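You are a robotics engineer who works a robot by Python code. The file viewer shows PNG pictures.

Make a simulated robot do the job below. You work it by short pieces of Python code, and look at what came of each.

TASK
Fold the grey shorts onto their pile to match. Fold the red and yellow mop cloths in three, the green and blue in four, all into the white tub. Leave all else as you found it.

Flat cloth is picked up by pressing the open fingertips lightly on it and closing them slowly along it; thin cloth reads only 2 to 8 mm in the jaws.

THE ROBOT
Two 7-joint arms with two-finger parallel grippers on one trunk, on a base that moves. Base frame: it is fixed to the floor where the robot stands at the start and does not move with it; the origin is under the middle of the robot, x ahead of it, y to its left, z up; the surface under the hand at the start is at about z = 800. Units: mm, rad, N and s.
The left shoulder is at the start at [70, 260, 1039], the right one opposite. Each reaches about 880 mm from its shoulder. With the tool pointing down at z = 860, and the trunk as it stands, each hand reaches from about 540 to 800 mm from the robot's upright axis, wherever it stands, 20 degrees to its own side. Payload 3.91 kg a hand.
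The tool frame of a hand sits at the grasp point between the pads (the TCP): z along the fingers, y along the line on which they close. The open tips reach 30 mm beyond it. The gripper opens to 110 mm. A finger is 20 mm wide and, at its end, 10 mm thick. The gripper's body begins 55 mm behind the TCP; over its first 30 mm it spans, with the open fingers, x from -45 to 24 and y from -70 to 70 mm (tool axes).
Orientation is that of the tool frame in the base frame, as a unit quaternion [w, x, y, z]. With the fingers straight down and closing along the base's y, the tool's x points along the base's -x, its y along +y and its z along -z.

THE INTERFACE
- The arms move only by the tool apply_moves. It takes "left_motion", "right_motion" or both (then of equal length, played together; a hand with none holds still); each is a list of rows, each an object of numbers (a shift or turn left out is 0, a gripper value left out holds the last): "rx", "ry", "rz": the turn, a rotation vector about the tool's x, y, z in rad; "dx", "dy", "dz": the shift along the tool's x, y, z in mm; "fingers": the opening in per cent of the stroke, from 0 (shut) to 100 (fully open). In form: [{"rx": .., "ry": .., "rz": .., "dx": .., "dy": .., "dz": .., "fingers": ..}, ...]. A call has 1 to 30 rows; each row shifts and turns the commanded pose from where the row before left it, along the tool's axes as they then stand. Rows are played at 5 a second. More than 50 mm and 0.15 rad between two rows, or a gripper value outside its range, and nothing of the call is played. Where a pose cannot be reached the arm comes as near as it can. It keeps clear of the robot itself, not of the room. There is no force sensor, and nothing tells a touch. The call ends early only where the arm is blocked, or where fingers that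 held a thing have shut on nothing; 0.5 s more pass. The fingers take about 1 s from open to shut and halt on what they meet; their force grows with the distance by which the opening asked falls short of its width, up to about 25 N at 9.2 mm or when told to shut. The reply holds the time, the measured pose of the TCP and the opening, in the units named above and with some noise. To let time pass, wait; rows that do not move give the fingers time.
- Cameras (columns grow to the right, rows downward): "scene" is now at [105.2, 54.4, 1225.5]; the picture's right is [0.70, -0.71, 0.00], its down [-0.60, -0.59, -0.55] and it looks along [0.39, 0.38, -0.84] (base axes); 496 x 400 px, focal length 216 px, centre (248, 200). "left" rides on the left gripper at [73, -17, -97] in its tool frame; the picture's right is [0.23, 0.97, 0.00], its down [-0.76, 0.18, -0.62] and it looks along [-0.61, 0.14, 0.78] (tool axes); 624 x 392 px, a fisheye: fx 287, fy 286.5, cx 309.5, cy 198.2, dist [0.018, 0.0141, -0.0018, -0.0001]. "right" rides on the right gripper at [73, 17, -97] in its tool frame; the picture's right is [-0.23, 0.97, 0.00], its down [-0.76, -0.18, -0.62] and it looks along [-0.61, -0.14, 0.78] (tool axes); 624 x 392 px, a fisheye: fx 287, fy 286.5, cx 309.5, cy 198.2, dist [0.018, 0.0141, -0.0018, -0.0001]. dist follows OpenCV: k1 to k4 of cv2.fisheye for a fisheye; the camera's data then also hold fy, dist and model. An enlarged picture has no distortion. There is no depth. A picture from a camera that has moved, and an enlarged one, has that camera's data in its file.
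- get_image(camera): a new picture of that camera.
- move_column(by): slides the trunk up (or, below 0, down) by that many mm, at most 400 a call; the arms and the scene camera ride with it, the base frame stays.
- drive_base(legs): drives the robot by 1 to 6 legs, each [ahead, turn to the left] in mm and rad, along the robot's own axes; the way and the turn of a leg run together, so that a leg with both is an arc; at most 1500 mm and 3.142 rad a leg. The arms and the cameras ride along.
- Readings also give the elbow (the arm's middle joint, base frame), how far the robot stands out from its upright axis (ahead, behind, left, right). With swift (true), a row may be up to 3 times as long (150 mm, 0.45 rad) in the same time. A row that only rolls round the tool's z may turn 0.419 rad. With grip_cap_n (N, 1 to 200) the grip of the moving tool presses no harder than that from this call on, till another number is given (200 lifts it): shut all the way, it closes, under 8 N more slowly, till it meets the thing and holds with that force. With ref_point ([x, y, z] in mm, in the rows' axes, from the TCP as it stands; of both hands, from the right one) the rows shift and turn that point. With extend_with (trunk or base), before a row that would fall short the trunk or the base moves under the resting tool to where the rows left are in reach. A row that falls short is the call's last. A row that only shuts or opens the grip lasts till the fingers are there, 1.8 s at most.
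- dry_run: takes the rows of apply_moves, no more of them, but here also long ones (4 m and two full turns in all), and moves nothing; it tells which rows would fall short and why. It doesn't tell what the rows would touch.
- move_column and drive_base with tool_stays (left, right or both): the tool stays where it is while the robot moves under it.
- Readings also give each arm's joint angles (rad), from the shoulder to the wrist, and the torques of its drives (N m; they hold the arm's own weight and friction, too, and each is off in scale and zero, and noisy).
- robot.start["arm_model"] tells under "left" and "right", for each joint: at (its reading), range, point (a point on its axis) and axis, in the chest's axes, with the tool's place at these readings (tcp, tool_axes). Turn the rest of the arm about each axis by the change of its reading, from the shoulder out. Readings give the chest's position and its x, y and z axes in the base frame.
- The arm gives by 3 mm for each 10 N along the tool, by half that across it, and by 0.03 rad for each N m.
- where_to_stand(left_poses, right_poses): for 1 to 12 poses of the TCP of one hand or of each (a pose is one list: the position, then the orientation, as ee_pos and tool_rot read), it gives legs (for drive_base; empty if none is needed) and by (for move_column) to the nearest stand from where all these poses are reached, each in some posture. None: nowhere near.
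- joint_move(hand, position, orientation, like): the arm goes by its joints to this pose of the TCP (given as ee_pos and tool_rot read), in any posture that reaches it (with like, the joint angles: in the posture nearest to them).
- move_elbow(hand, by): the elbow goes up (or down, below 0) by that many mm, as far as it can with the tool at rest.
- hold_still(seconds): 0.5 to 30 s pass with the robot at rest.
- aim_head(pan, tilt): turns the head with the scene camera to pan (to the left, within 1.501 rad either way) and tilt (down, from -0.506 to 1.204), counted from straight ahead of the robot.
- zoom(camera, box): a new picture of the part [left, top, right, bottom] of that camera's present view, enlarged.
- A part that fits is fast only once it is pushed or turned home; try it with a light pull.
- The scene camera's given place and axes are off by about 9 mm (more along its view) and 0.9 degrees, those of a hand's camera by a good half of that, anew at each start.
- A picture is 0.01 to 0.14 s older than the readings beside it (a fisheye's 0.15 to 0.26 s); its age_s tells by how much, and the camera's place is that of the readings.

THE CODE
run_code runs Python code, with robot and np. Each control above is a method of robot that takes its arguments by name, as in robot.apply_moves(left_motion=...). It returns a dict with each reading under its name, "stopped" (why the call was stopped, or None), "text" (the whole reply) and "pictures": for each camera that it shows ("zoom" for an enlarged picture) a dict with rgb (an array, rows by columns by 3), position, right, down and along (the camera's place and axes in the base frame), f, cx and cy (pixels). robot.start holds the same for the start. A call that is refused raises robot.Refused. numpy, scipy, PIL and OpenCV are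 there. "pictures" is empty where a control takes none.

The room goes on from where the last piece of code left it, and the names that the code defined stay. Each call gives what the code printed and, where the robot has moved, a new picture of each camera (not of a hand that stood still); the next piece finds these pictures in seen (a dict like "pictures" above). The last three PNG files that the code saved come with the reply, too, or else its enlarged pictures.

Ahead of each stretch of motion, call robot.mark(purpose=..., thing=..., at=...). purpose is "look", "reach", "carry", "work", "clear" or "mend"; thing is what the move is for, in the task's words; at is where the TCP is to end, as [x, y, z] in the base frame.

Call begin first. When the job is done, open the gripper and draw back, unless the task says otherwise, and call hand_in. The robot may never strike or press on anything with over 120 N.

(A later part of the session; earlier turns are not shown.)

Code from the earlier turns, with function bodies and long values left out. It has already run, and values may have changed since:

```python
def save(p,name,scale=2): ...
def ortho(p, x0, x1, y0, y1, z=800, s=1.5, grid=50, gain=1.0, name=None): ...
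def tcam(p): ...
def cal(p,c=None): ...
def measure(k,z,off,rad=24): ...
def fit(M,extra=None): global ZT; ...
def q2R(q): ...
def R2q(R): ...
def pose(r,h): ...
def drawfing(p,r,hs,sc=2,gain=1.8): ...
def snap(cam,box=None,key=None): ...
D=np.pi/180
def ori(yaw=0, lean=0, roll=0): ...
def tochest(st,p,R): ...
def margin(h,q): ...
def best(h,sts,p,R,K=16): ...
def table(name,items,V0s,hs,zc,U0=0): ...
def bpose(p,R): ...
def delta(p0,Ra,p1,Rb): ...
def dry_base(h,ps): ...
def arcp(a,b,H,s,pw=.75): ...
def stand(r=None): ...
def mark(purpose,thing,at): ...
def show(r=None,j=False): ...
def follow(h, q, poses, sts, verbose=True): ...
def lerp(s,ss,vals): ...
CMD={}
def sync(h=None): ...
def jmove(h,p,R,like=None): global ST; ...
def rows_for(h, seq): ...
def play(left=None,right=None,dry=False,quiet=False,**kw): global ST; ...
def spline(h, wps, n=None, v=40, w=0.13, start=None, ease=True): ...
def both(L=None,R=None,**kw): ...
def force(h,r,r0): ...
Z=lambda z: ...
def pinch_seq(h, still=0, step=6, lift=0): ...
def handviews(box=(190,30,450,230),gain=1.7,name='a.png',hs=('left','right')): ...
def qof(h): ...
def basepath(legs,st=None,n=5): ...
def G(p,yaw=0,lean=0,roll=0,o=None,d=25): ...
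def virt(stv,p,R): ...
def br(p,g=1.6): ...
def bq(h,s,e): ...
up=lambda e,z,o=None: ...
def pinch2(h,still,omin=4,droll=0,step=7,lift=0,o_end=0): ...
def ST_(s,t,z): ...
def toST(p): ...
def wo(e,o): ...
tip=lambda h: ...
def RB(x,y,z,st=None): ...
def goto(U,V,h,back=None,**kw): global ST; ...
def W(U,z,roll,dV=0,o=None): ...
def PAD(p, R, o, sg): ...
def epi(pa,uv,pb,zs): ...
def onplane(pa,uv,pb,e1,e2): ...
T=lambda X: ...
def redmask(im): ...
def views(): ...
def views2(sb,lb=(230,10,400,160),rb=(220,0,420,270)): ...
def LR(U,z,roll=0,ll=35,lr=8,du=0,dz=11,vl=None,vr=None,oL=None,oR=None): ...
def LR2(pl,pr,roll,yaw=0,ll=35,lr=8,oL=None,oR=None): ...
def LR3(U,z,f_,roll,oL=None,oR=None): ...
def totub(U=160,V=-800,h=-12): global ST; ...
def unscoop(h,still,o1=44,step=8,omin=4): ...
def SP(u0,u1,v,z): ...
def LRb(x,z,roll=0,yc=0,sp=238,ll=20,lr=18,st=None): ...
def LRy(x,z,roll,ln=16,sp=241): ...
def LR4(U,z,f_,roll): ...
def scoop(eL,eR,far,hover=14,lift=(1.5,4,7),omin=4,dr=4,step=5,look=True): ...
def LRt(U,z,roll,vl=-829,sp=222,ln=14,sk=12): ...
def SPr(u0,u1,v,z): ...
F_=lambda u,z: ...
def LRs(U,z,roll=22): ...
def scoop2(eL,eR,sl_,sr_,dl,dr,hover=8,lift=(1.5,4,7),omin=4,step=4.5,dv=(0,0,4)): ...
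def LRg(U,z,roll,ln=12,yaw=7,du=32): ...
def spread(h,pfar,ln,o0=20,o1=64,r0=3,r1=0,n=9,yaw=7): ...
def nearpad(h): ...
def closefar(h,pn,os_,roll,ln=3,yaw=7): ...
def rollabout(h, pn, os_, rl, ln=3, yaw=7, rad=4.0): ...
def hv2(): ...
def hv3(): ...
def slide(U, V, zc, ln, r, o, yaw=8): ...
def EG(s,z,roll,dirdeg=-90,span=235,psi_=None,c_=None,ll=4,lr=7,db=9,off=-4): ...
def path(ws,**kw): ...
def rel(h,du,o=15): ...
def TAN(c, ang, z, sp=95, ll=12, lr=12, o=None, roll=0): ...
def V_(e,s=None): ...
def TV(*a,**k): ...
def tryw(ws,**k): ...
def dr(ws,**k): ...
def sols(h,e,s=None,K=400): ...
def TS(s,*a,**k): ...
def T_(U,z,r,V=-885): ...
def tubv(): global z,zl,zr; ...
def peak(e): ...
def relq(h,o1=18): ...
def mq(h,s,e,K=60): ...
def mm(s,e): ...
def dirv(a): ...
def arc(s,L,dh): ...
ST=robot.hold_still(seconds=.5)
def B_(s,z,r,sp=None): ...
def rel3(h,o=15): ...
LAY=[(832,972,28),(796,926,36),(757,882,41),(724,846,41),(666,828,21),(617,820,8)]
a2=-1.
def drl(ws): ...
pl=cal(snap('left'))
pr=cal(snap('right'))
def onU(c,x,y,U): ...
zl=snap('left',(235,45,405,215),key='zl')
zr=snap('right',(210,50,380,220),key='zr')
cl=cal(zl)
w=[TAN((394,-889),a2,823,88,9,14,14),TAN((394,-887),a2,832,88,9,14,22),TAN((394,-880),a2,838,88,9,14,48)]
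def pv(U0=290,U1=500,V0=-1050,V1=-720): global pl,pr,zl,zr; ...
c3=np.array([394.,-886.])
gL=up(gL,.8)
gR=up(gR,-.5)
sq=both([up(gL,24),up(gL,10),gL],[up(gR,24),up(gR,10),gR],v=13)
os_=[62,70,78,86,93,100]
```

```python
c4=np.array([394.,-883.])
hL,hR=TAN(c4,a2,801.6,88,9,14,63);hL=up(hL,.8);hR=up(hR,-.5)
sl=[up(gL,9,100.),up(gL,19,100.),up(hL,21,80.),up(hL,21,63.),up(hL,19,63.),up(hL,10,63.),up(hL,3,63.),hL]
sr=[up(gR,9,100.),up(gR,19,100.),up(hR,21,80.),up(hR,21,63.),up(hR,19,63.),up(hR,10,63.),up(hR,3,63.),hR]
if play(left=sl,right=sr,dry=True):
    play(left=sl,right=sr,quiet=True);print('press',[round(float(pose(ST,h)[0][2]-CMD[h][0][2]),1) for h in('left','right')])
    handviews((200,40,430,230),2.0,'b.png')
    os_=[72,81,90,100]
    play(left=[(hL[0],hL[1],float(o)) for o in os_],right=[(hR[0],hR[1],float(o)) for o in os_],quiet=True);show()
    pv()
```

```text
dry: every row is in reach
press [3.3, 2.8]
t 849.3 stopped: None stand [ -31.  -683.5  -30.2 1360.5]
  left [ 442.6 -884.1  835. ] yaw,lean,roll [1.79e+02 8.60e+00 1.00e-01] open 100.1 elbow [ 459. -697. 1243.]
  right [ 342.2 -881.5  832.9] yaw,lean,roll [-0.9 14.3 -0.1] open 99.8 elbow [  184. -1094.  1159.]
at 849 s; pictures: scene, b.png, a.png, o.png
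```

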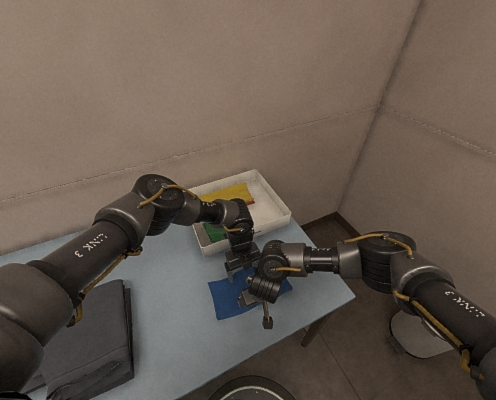

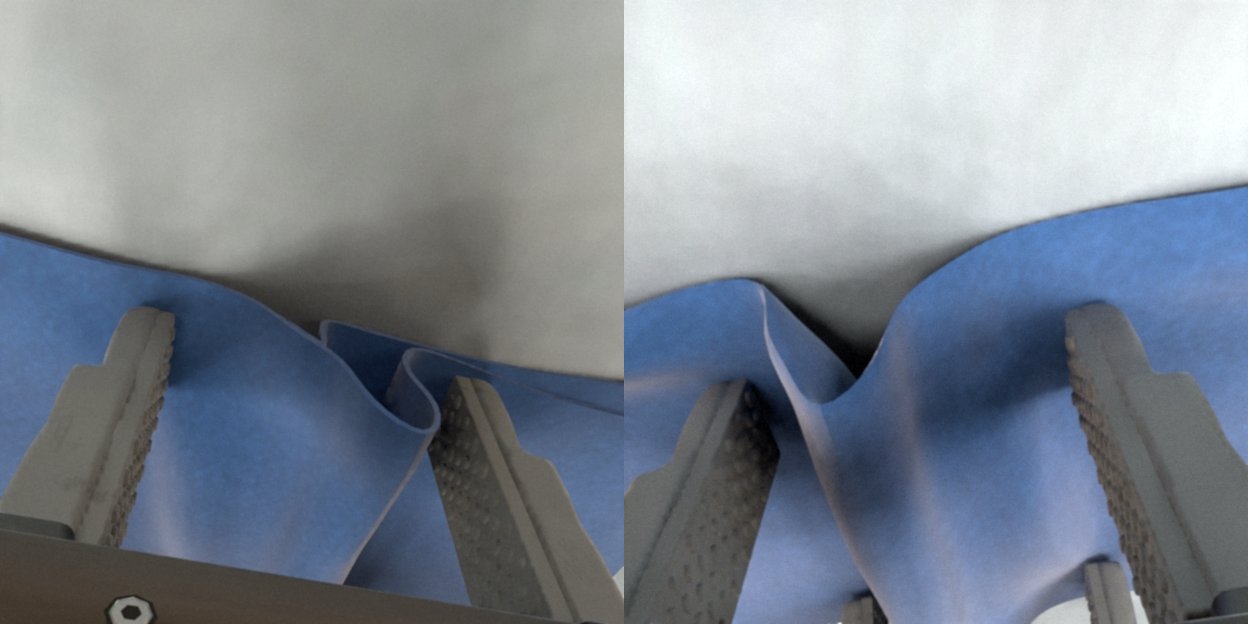

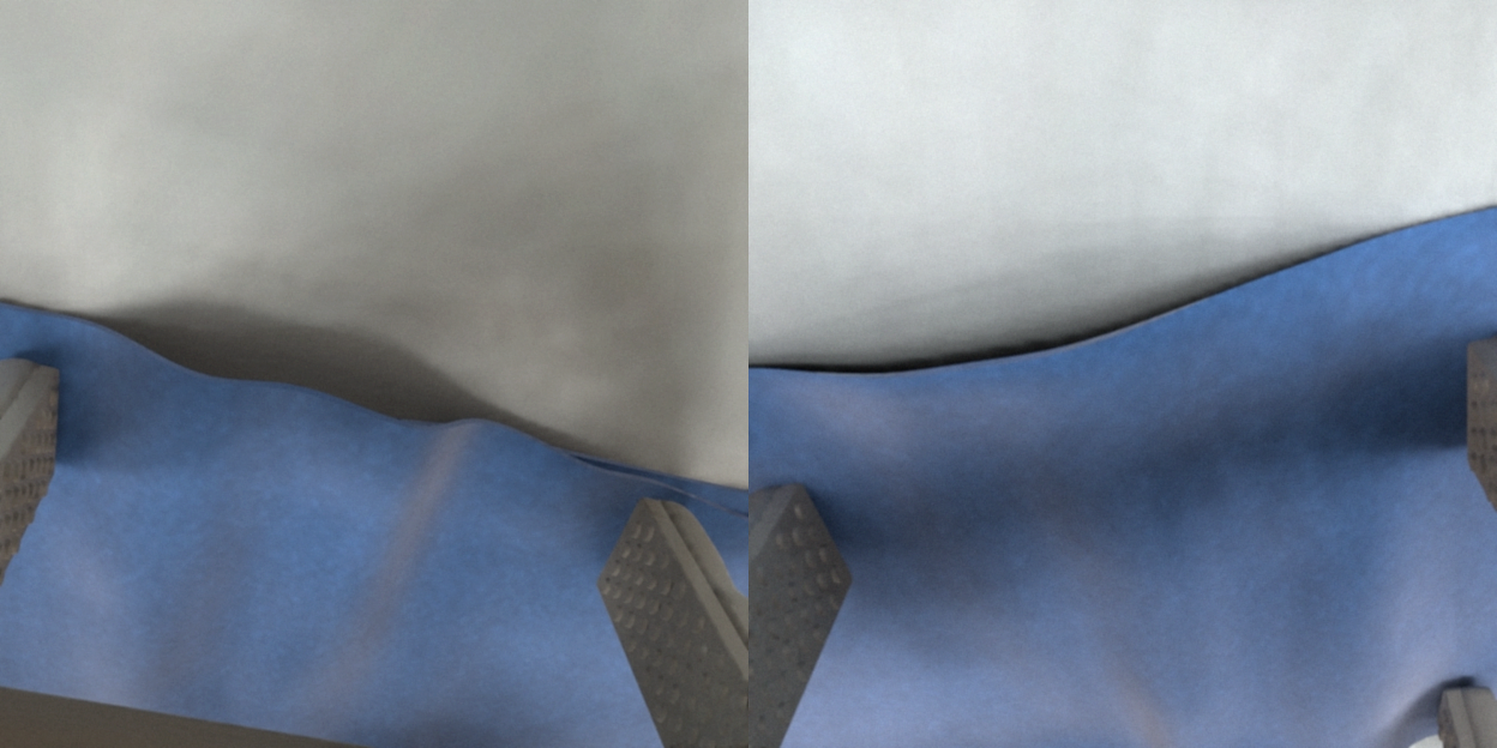

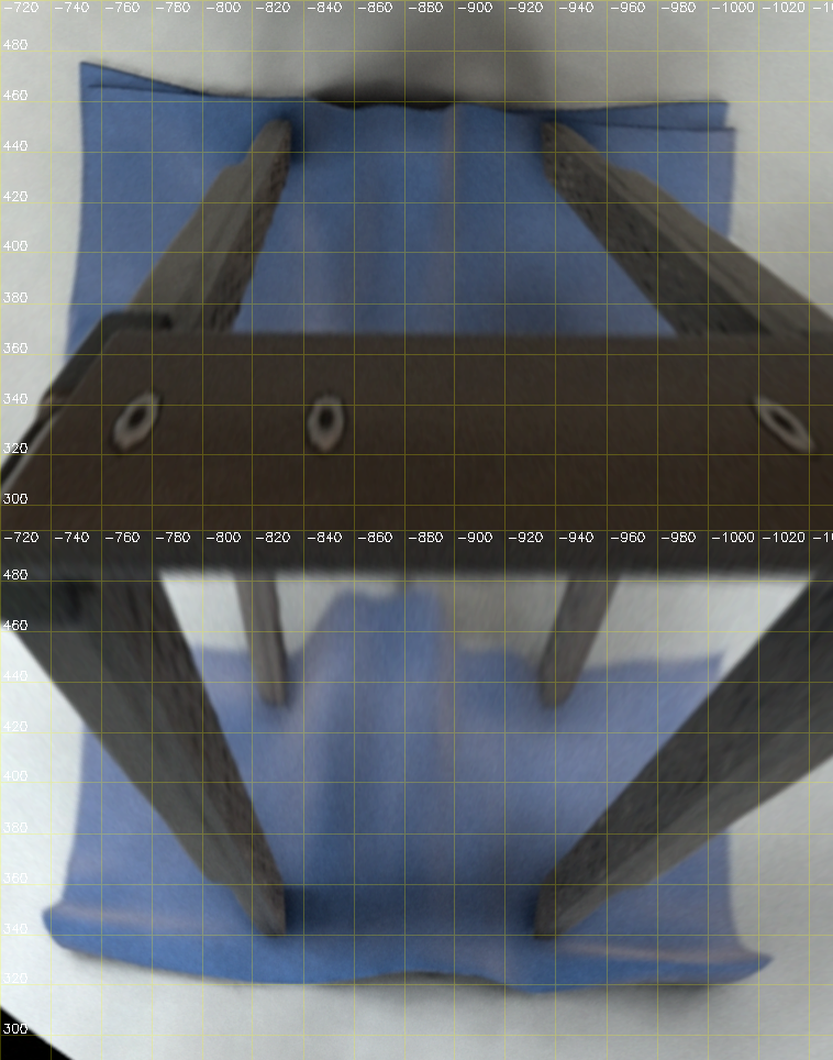

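```python
c5=np.array([393.,-882.])
kL,kR=TAN(c5,a2,801.6,88,9,14,46)
sl=[up(hL,9,100.),up(hL,20,100.),up(kL,24,75.),up(kL,24,50.),up(kL,23,46.)]
sr=[up(hR,9,100.),up(hR,20,100.),up(kR,24,75.),up(kR,24,50.),up(kR,23,46.)]
play(left=sl,right=sr,quiet=True);show()
pv()
```

```text
t 851.6 stopped: None stand [ -29.6 -683.7  -30.2 1361.2]
  left [ 441.6 -883.   854.2] yaw,lean,roll [ 1.79e+02  8.80e+00 -1.00e-01] open 46.1 elbow [ 468. -693. 1258.]
  right [ 341.7 -881.1  854.4] yaw,lean,roll [-1.1 14.1 -0. ] open 46.1 elbow [  190. -1098.  1172.]
at 852 s; pictures: scene, right, left, a.png, o.png
```

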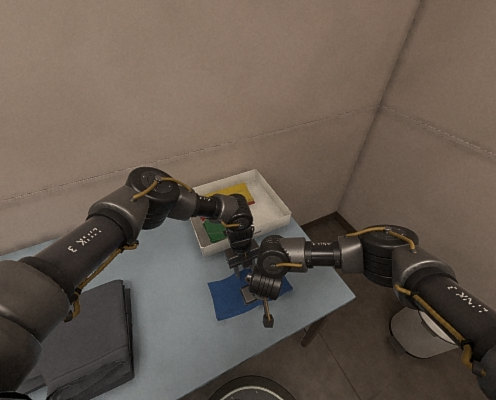

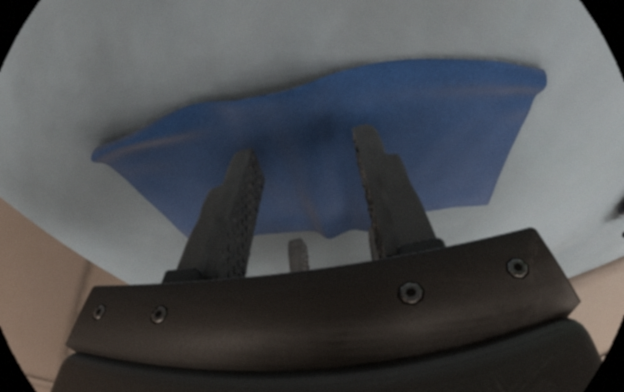

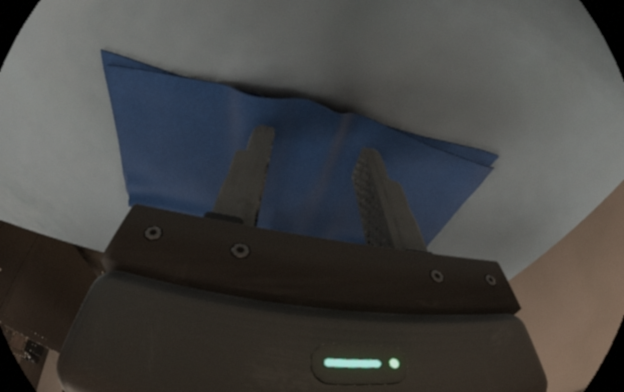

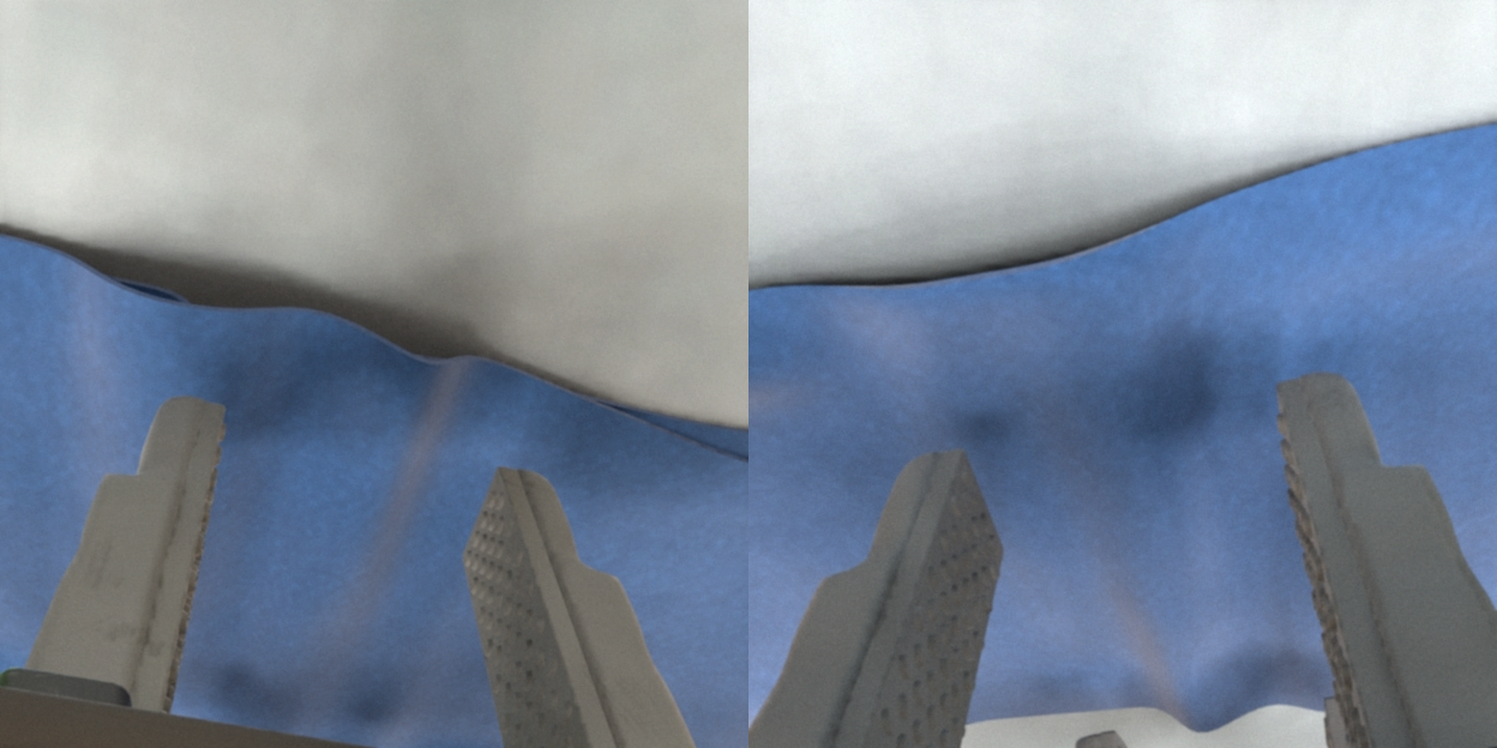

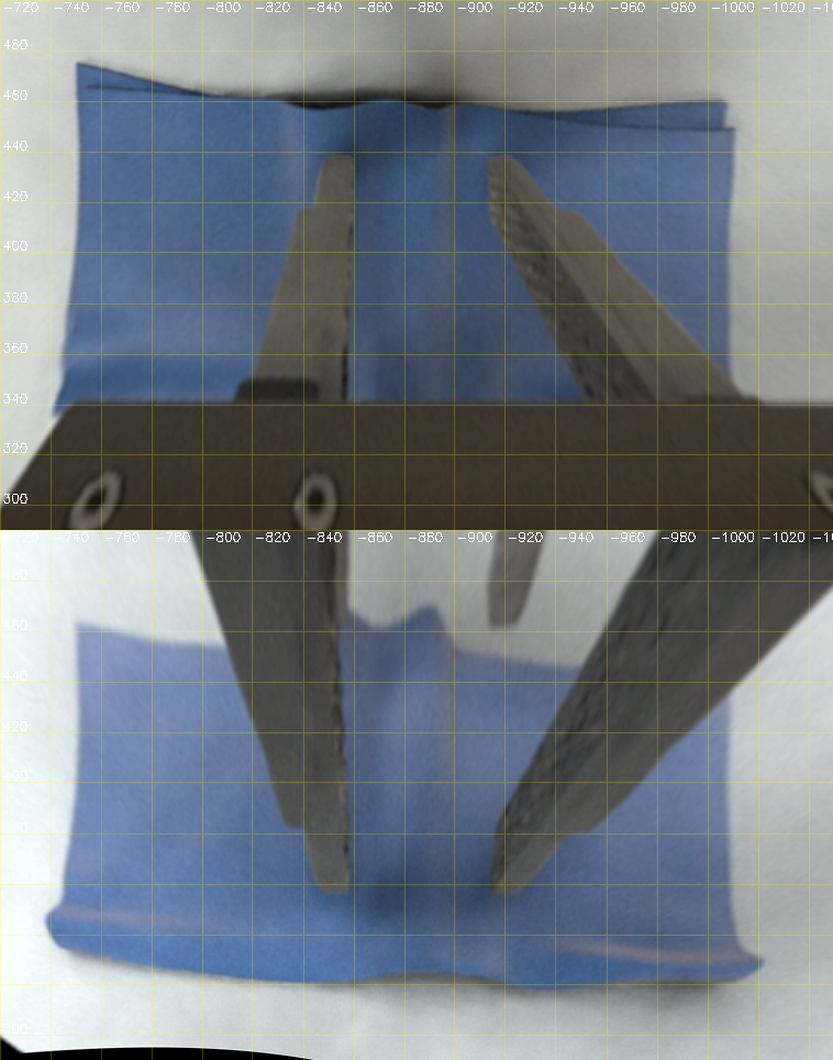

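```python
c2=np.array([393.,-878.3]);a2=-2.6
eL,eR=TAN(c2,a2,801.6,88,9,14,48);eL=up(eL,.7);eR=up(eR,-.5)
sq=both([up(eL,13),eL],[up(eR,13),eR],v=10)
if play(**sq,dry=True):
    play(**sq,quiet=True);print('press',[round(float(pose(ST,h)[0][2]-CMD[h][0][2]),1) for h in('left','right')])
    pl=cal(snap('left',(60,30,540,260)));pr=cal(snap('right',(60,30,590,260)))
    o1=ortho(pl,410,480,-1030,-730,804,s=4.5,grid=10,gain=2.2);o2=ortho(pr,315,385,-1030,-730,804,s=4.5,grid=10,gain=2.1)
    save(np.concatenate([o1,o2],0),'o.png',1.1)
```

```text
dry: every row is in reach
press [3.2, 2.7]
at 853 s; pictures: scene, right, left, o.png
```

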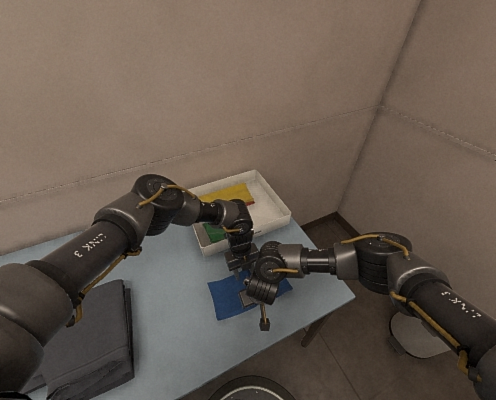

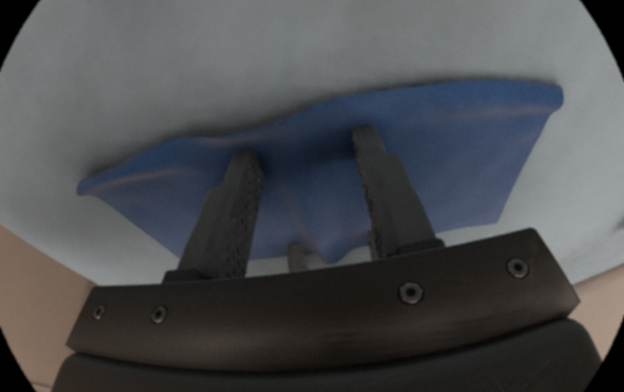

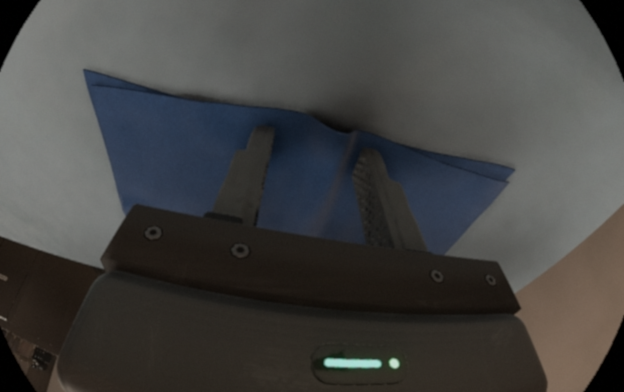

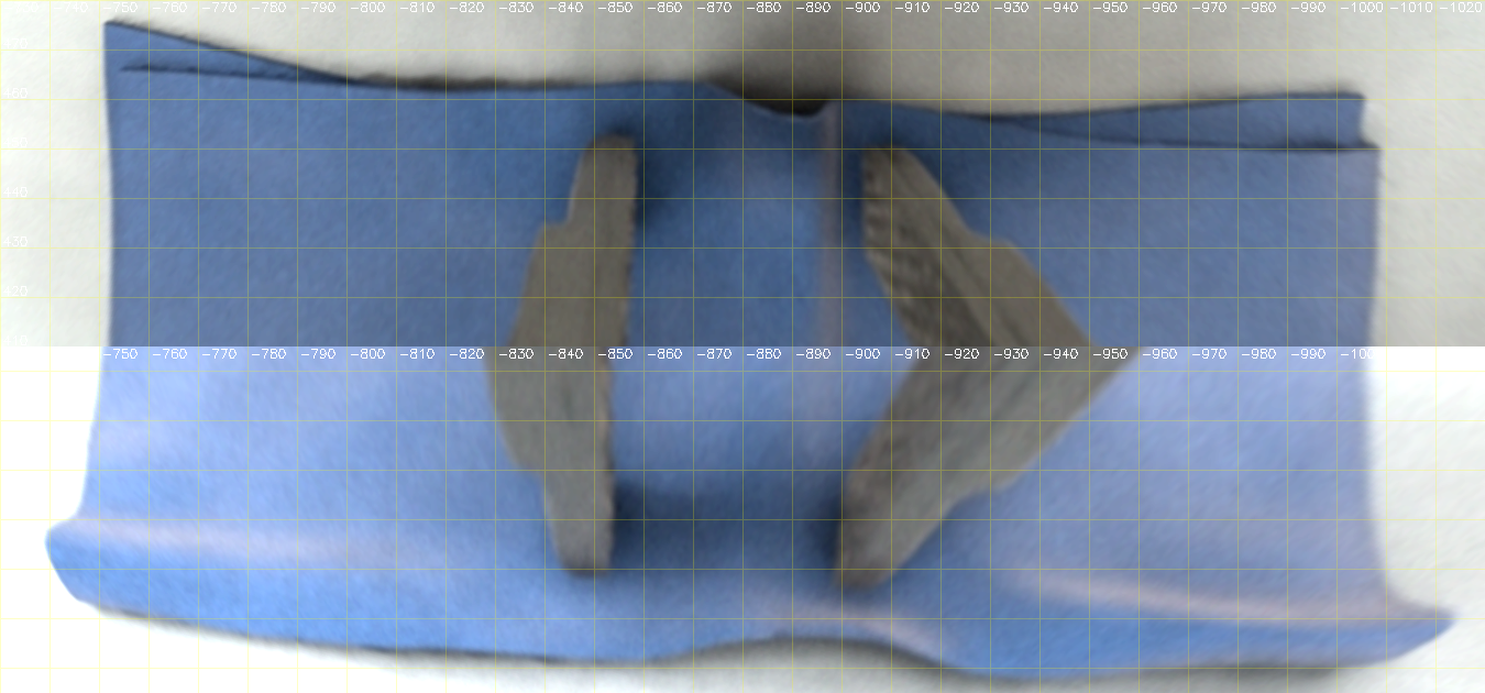

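```python
mark('work','blue mop cloth',eL[0])
os_=[42,36,30,24,19,14]
play(left=[(eL[0],eL[1],float(o)) for o in os_],right=[(eR[0],eR[1],float(o)) for o in os_],quiet=True);show()
zl=snap('left',(265,75,375,185),key='zl');zr=snap('right',(240,80,350,190),key='zr')
save(np.concatenate([br(zl,2.2),br(zr,2.0)],1),'a.png',1.2)
```

```text
t 860.6 stopped: None stand [ -31.  -683.4  -30.2 1361.2]
  left [ 441.6 -880.9  835.1] yaw,lean,roll [177.3   8.9   0.2] open 13.9 elbow [ 461. -696. 1244.]
  right [ 341.3 -875.2  833. ] yaw,lean,roll [-2.4 14.1  0.1] open 13.9 elbow [  186. -1088.  1158.]
at 861 s; pictures: scene, right, left, a.png
```

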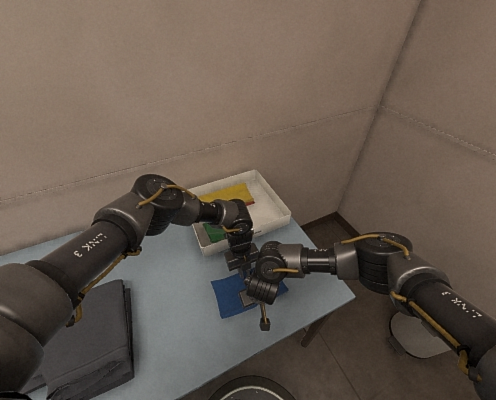

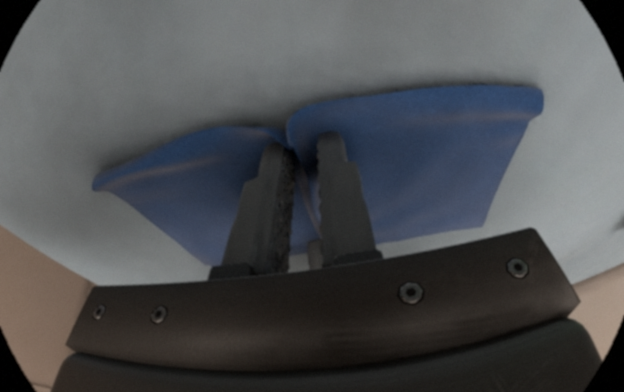

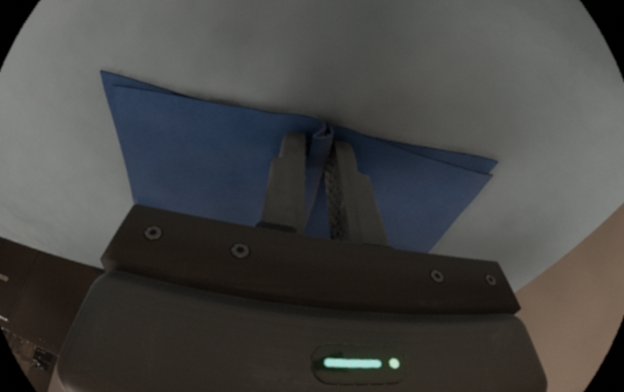

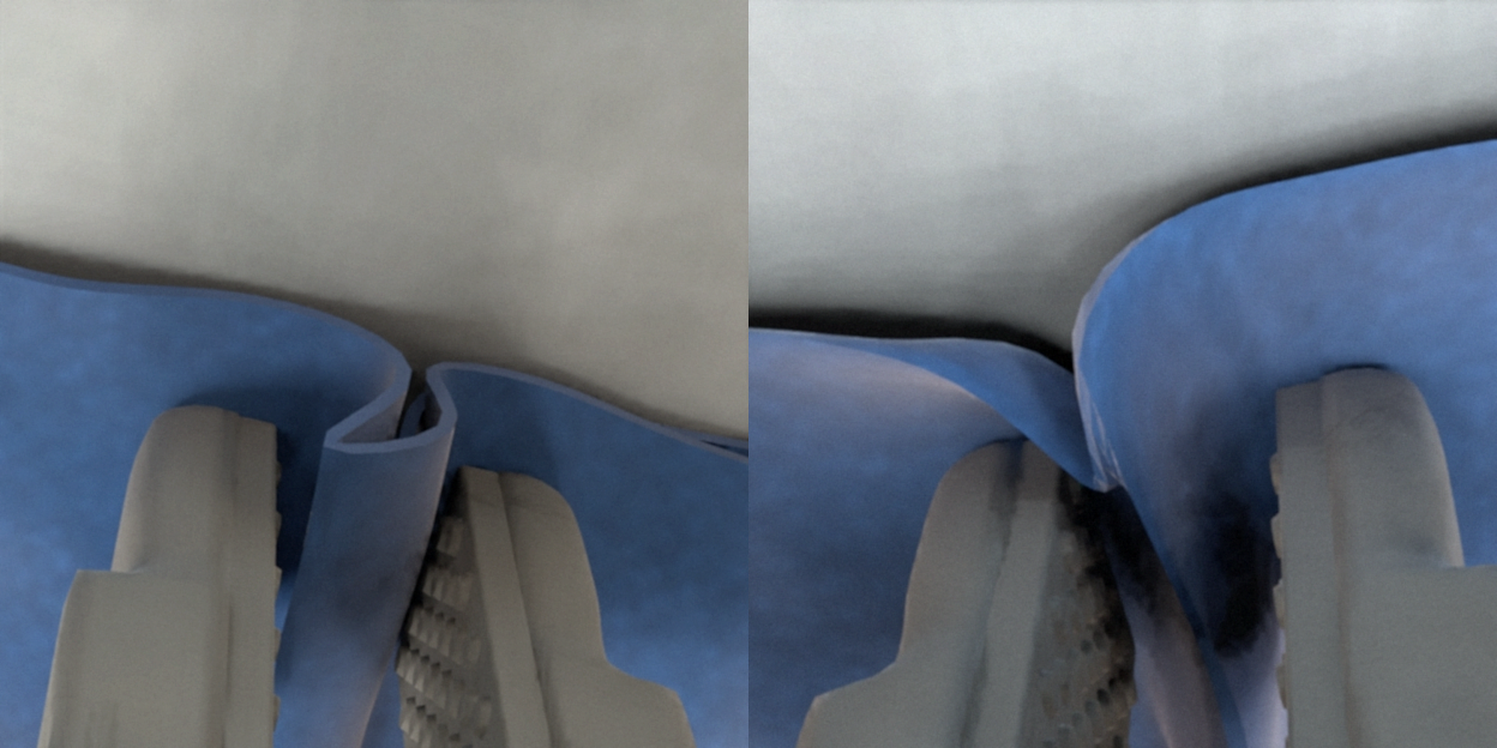

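```python
cl_=[(10,0),(6,.5),(2,1.5),(0,2),(0,2.5)]
play(left=[up(eL,dz*1.1,float(o)) for o,dz in cl_],right=[up(eR,dz,float(o)) for o,dz in cl_],quiet=True);show()
zl=snap('left',(265,75,375,185),key='zl');zr=snap('right',(240,80,350,190),key='zr')
save(np.concatenate([br(zl,2.2),br(zr,2.0)],1),'a.png',1.2)
```

```text
t 862.8 stopped: None stand [ -30.1 -683.8  -30.2 1361.2]
  left [ 441.6 -880.9  835.4] yaw,lean,roll [177.6   9.2   0.2] open 3.6 elbow [ 461. -695. 1244.]
  right [ 341.5 -876.3  833.6] yaw,lean,roll [-2.4 13.9  0. ] open 3.1 elbow [  185. -1089.  1158.]
at 863 s; pictures: scene, right, left, a.png
```

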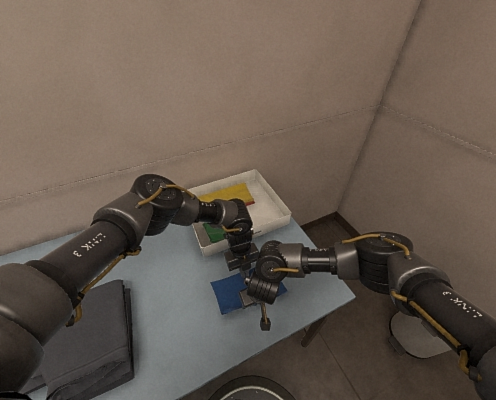

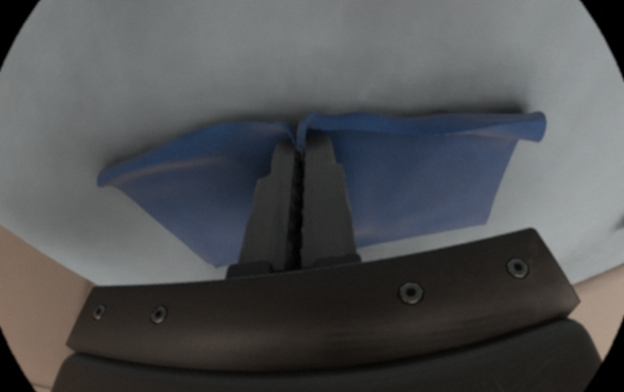

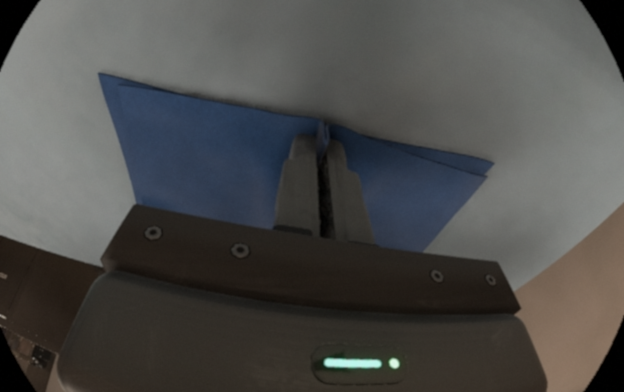

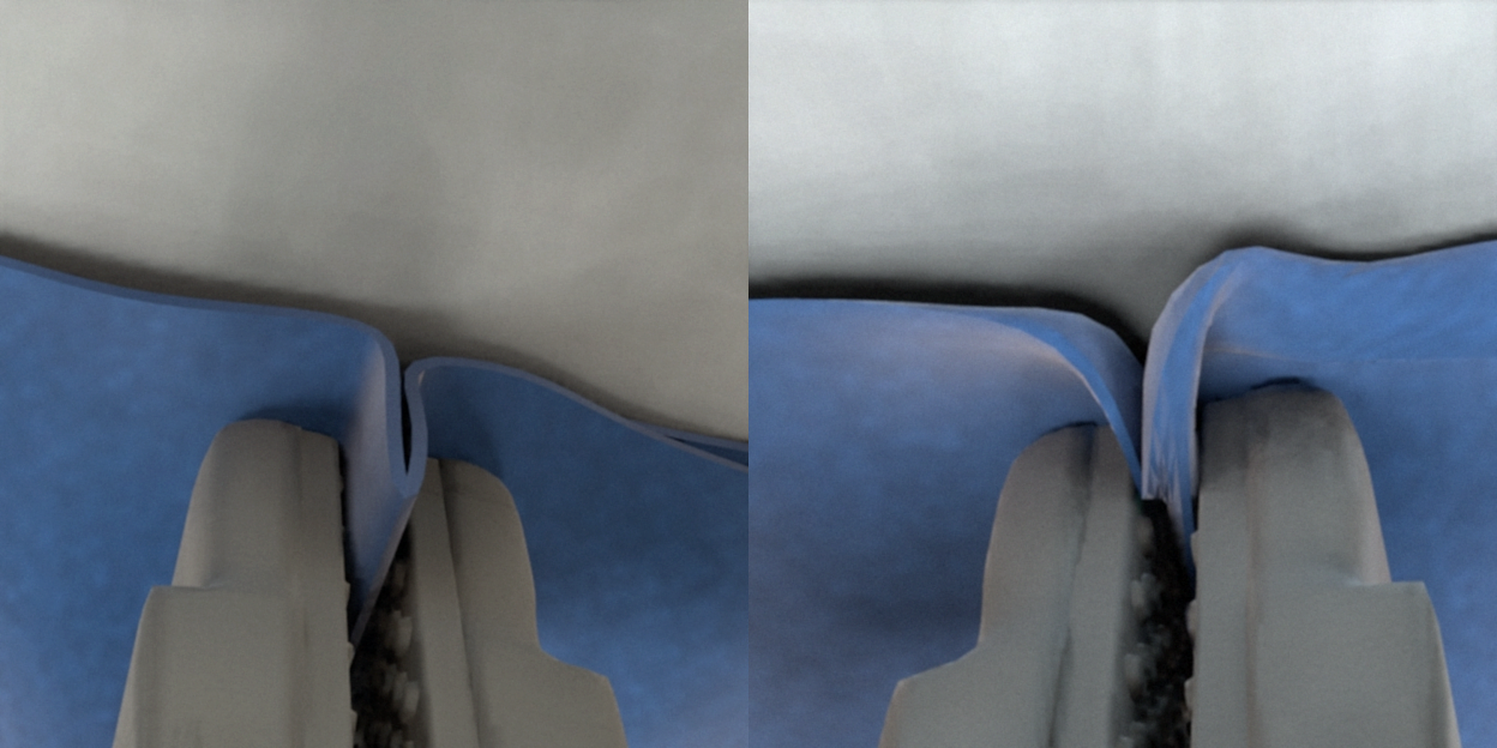

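```python
w=[TAN(c2,a2,z_,88,9,14) for z_ in(815,862)]
play(**path(w,v=14),quiet=True);show()
zl=snap('left',(170,20,450,240),key='zl');zr=snap('right',(160,20,470,240),key='zr')
save(np.concatenate([br(zl,2.2),br(zr,2.0)],1),'a.png',1.2)
```

```text
t 864.5 stopped: None stand [ -29.6 -683.7  -30.2 1359.5]
  left [ 441.6 -879.7  891.4] yaw,lean,roll [177.6   9.2   0.2] open 3.6 elbow [ 483. -682. 1284.]
  right [ 341.7 -875.9  892.1] yaw,lean,roll [-2.4 13.9  0. ] open 2.9 elbow [  203. -1097.  1189.]
at 865 s; pictures: scene, right, left, a.png
```

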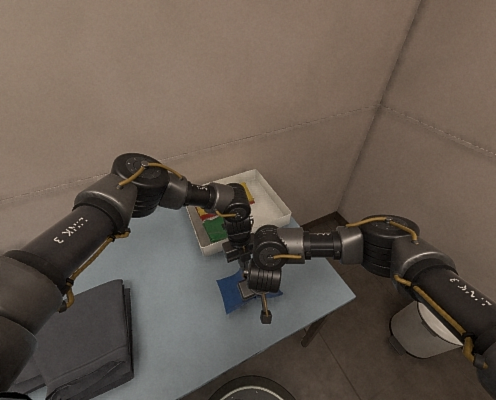

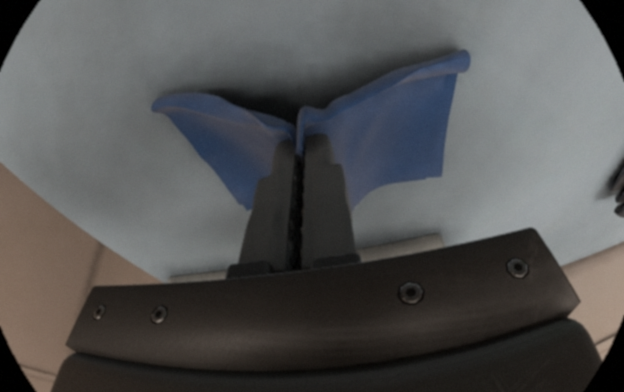

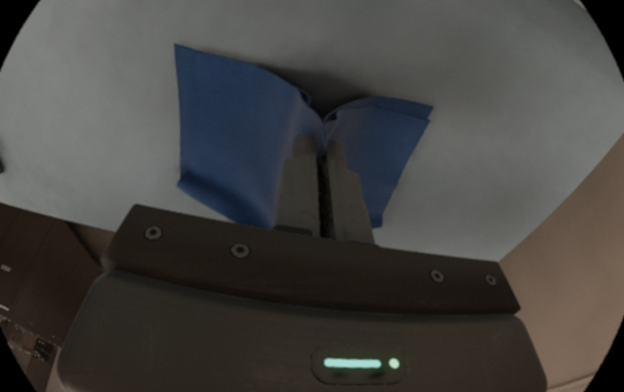

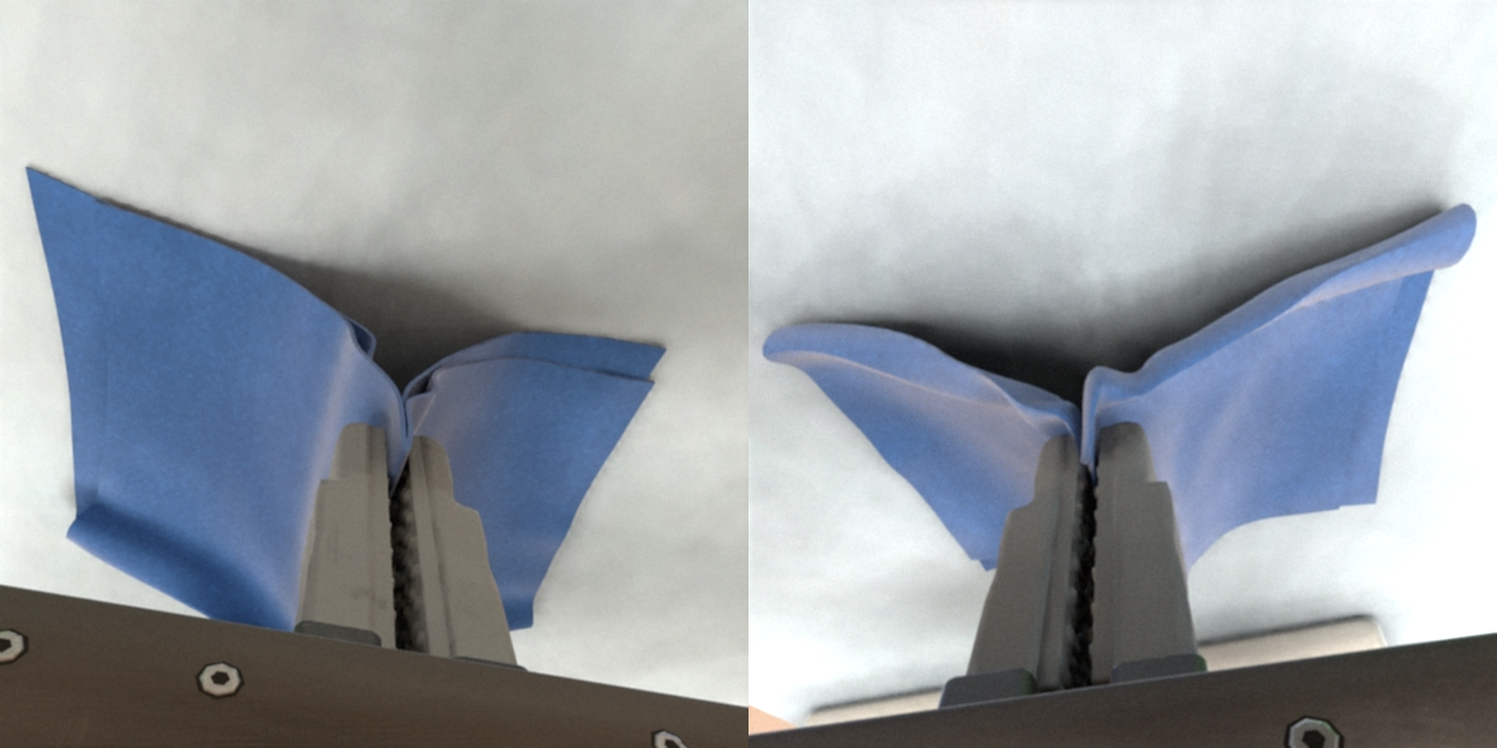

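```python
st=stand();sT=arc(st,208,7.5)
top=TS(sT,(735,-1030),90,1000,88,10,15,roll=22);print(np.round(sT,1),np.round(top[0][0]),np.round(top[1][0]))
lift=[TAN(c2+[1,-1],a2,905,88,9,14),TAN((403,-897),6,942,88,9,14,roll=6),TAN((445,-950),42,975,88,10,15,roll=16),top]
LAYB=[TS(sT,(U,-1048),90,z,88,10,15,roll=r) for U,z,r in LAY]
print(drl(lift+LAYB[:1]))
if tryw(lift,v=26,w=.11):
    mark('carry','blue mop cloth',[617,-1048,850])
    play(**path(lift,v=26,w=.11),quiet=True);show(j=True)
    zl=snap('left',(150,0,470,260),key='zl');zr=snap('right',(150,0,470,260),key='zr');save(np.concatenate([br(zl,2.0),br(zr,1.8)],1),'a.png',1.2)
    z=snap('scene',(210,170,350,310));save(br(z,1.5),'c.png',1.4)
```

```text
[ 156.5 -776.2  -22.7 1359.5] [ 506. -961. 1027.] [  493. -1061.  1027.]
every row is in reach
19 every row is in reach
t 868.8 stopped: None stand [ -29.7 -683.8  -30.2 1360.3]
  left [ 506.2 -960.5 1027.5] yaw,lean,roll [-97.4  10.   22.1] open 3.6 elbow [ 487. -688. 1337.]
     q [1.527, 0.068, -1.817, 1.433, -1.21, -0.415, 1.707] tau [24.49, -0.32, 8.29, -0.06, 0.31, -0.49, 0.0]
  right [  493.  -1059.6  1027.6] yaw,lean,roll [ 82.5  15.  -22.3] open 2.9 elbow [  185. -1194.  1359.]
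     q [1.602, 0.267, -2.021, 1.365, -0.679, 0.056, 0.71] tau [25.35, 0.12, 6.8, -0.42, 0.85, -0.18, -0.14]
at 870 s; pictures: scene, right, left, a.png, c.png
```

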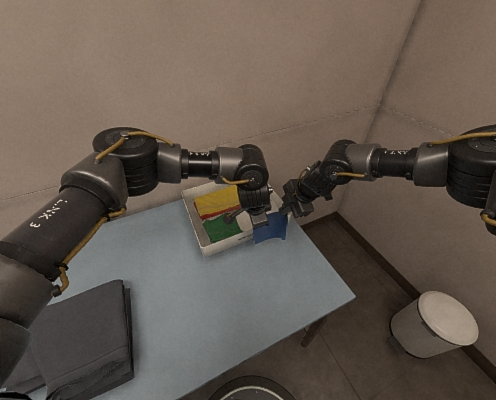

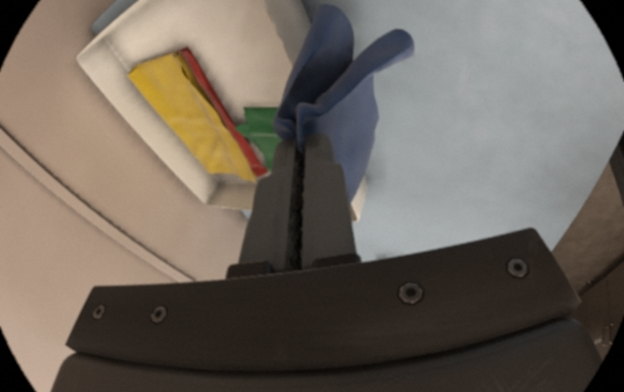

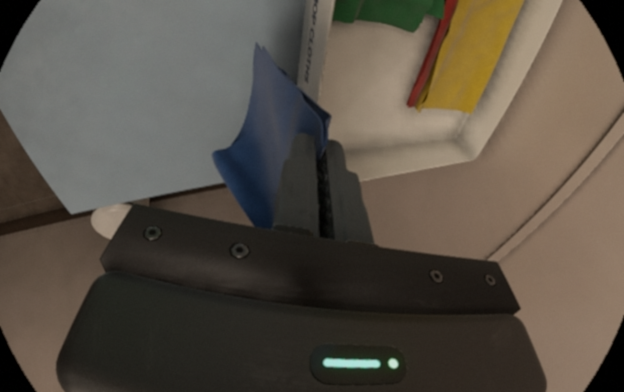

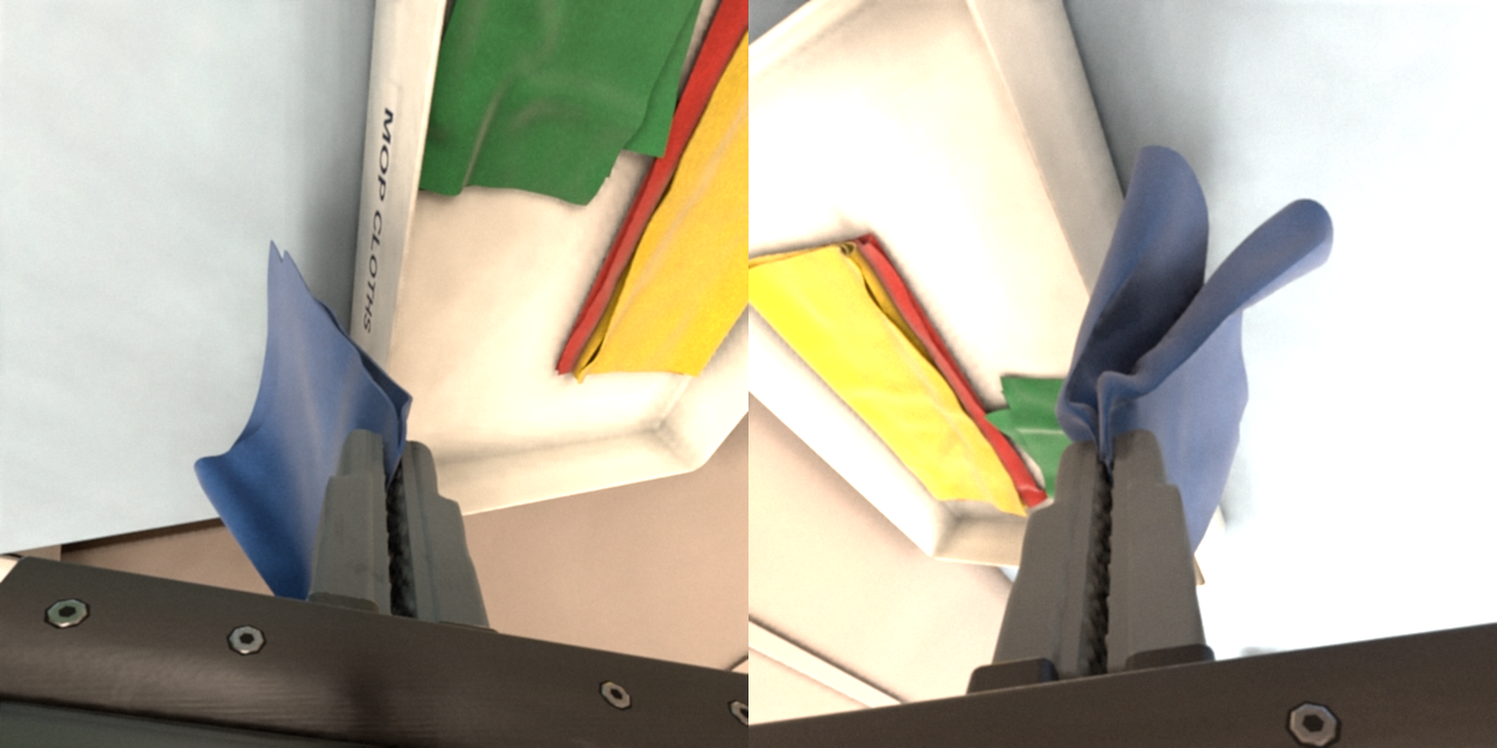

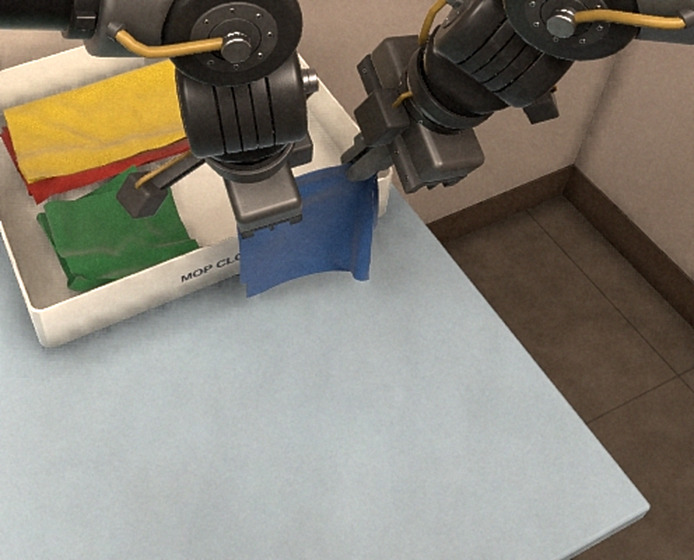

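```python
ST=robot.drive_base(legs=[[208.,float(7.5*D)]]);print(ST['stopped'],ST['text'][:80]);ST=robot.hold_still(seconds=.5);sync();show(j=True);print(tip('left'),tip('right'))
zl=snap('left',(130,0,470,270),key='zl');zr=snap('right',(150,0,490,270),key='zr');save(np.concatenate([br(zl,1.5),br(zr,1.3)],1),'a.png',1.2)
pl=cal(snap('left'));pr=cal(snap('right'))
o1=ortho(pl,540,960,-1200,-780,808,s=1.7,grid=20,gain=1.4);o2=ortho(pr,540,960,-1200,-780,808,s=1.7,grid=20,gain=1.3)
save(np.concatenate([o1,o2],1),'o.png',1.05)
z=snap('scene',(230,170,400,340));save(br(z,1.4),'c.png',1.4)
```

```text
None clock: 871.8
left_ee_pos: [975.5, -742.5, 1026.0]
left_tool_rot: [0.182, 0.602, 
t 872.6 stopped: None stand [ 159.2 -779.1  -23.  1360.4]
  left [ 725.1 -986.1 1027.8] yaw,lean,roll [-90.5  10.   22. ] open 3.6 elbow [ 673. -718. 1336.]
     q [1.527, 0.07, -1.817, 1.438, -1.21, -0.417, 1.709] tau [23.89, -0.33, 8.11, -0.16, 0.08, -0.49, 0.06]
  right [  725.2 -1087.   1028.2] yaw,lean,roll [ 89.6  14.9 -22.3] open 2.9 elbow [  437. -1259.  1359.]
     q [1.602, 0.267, -2.021, 1.363, -0.681, 0.058, 0.71] tau [25.86, 0.06, 6.45, -0.69, 0.82, -0.3, -0.15]
[ 736.11040074 -991.45763042 1000.40934522] [  736.31528919 -1079.31149173  1001.38348063]
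at 874 s; pictures: scene, right, left, a.png, o.png, c.png
```

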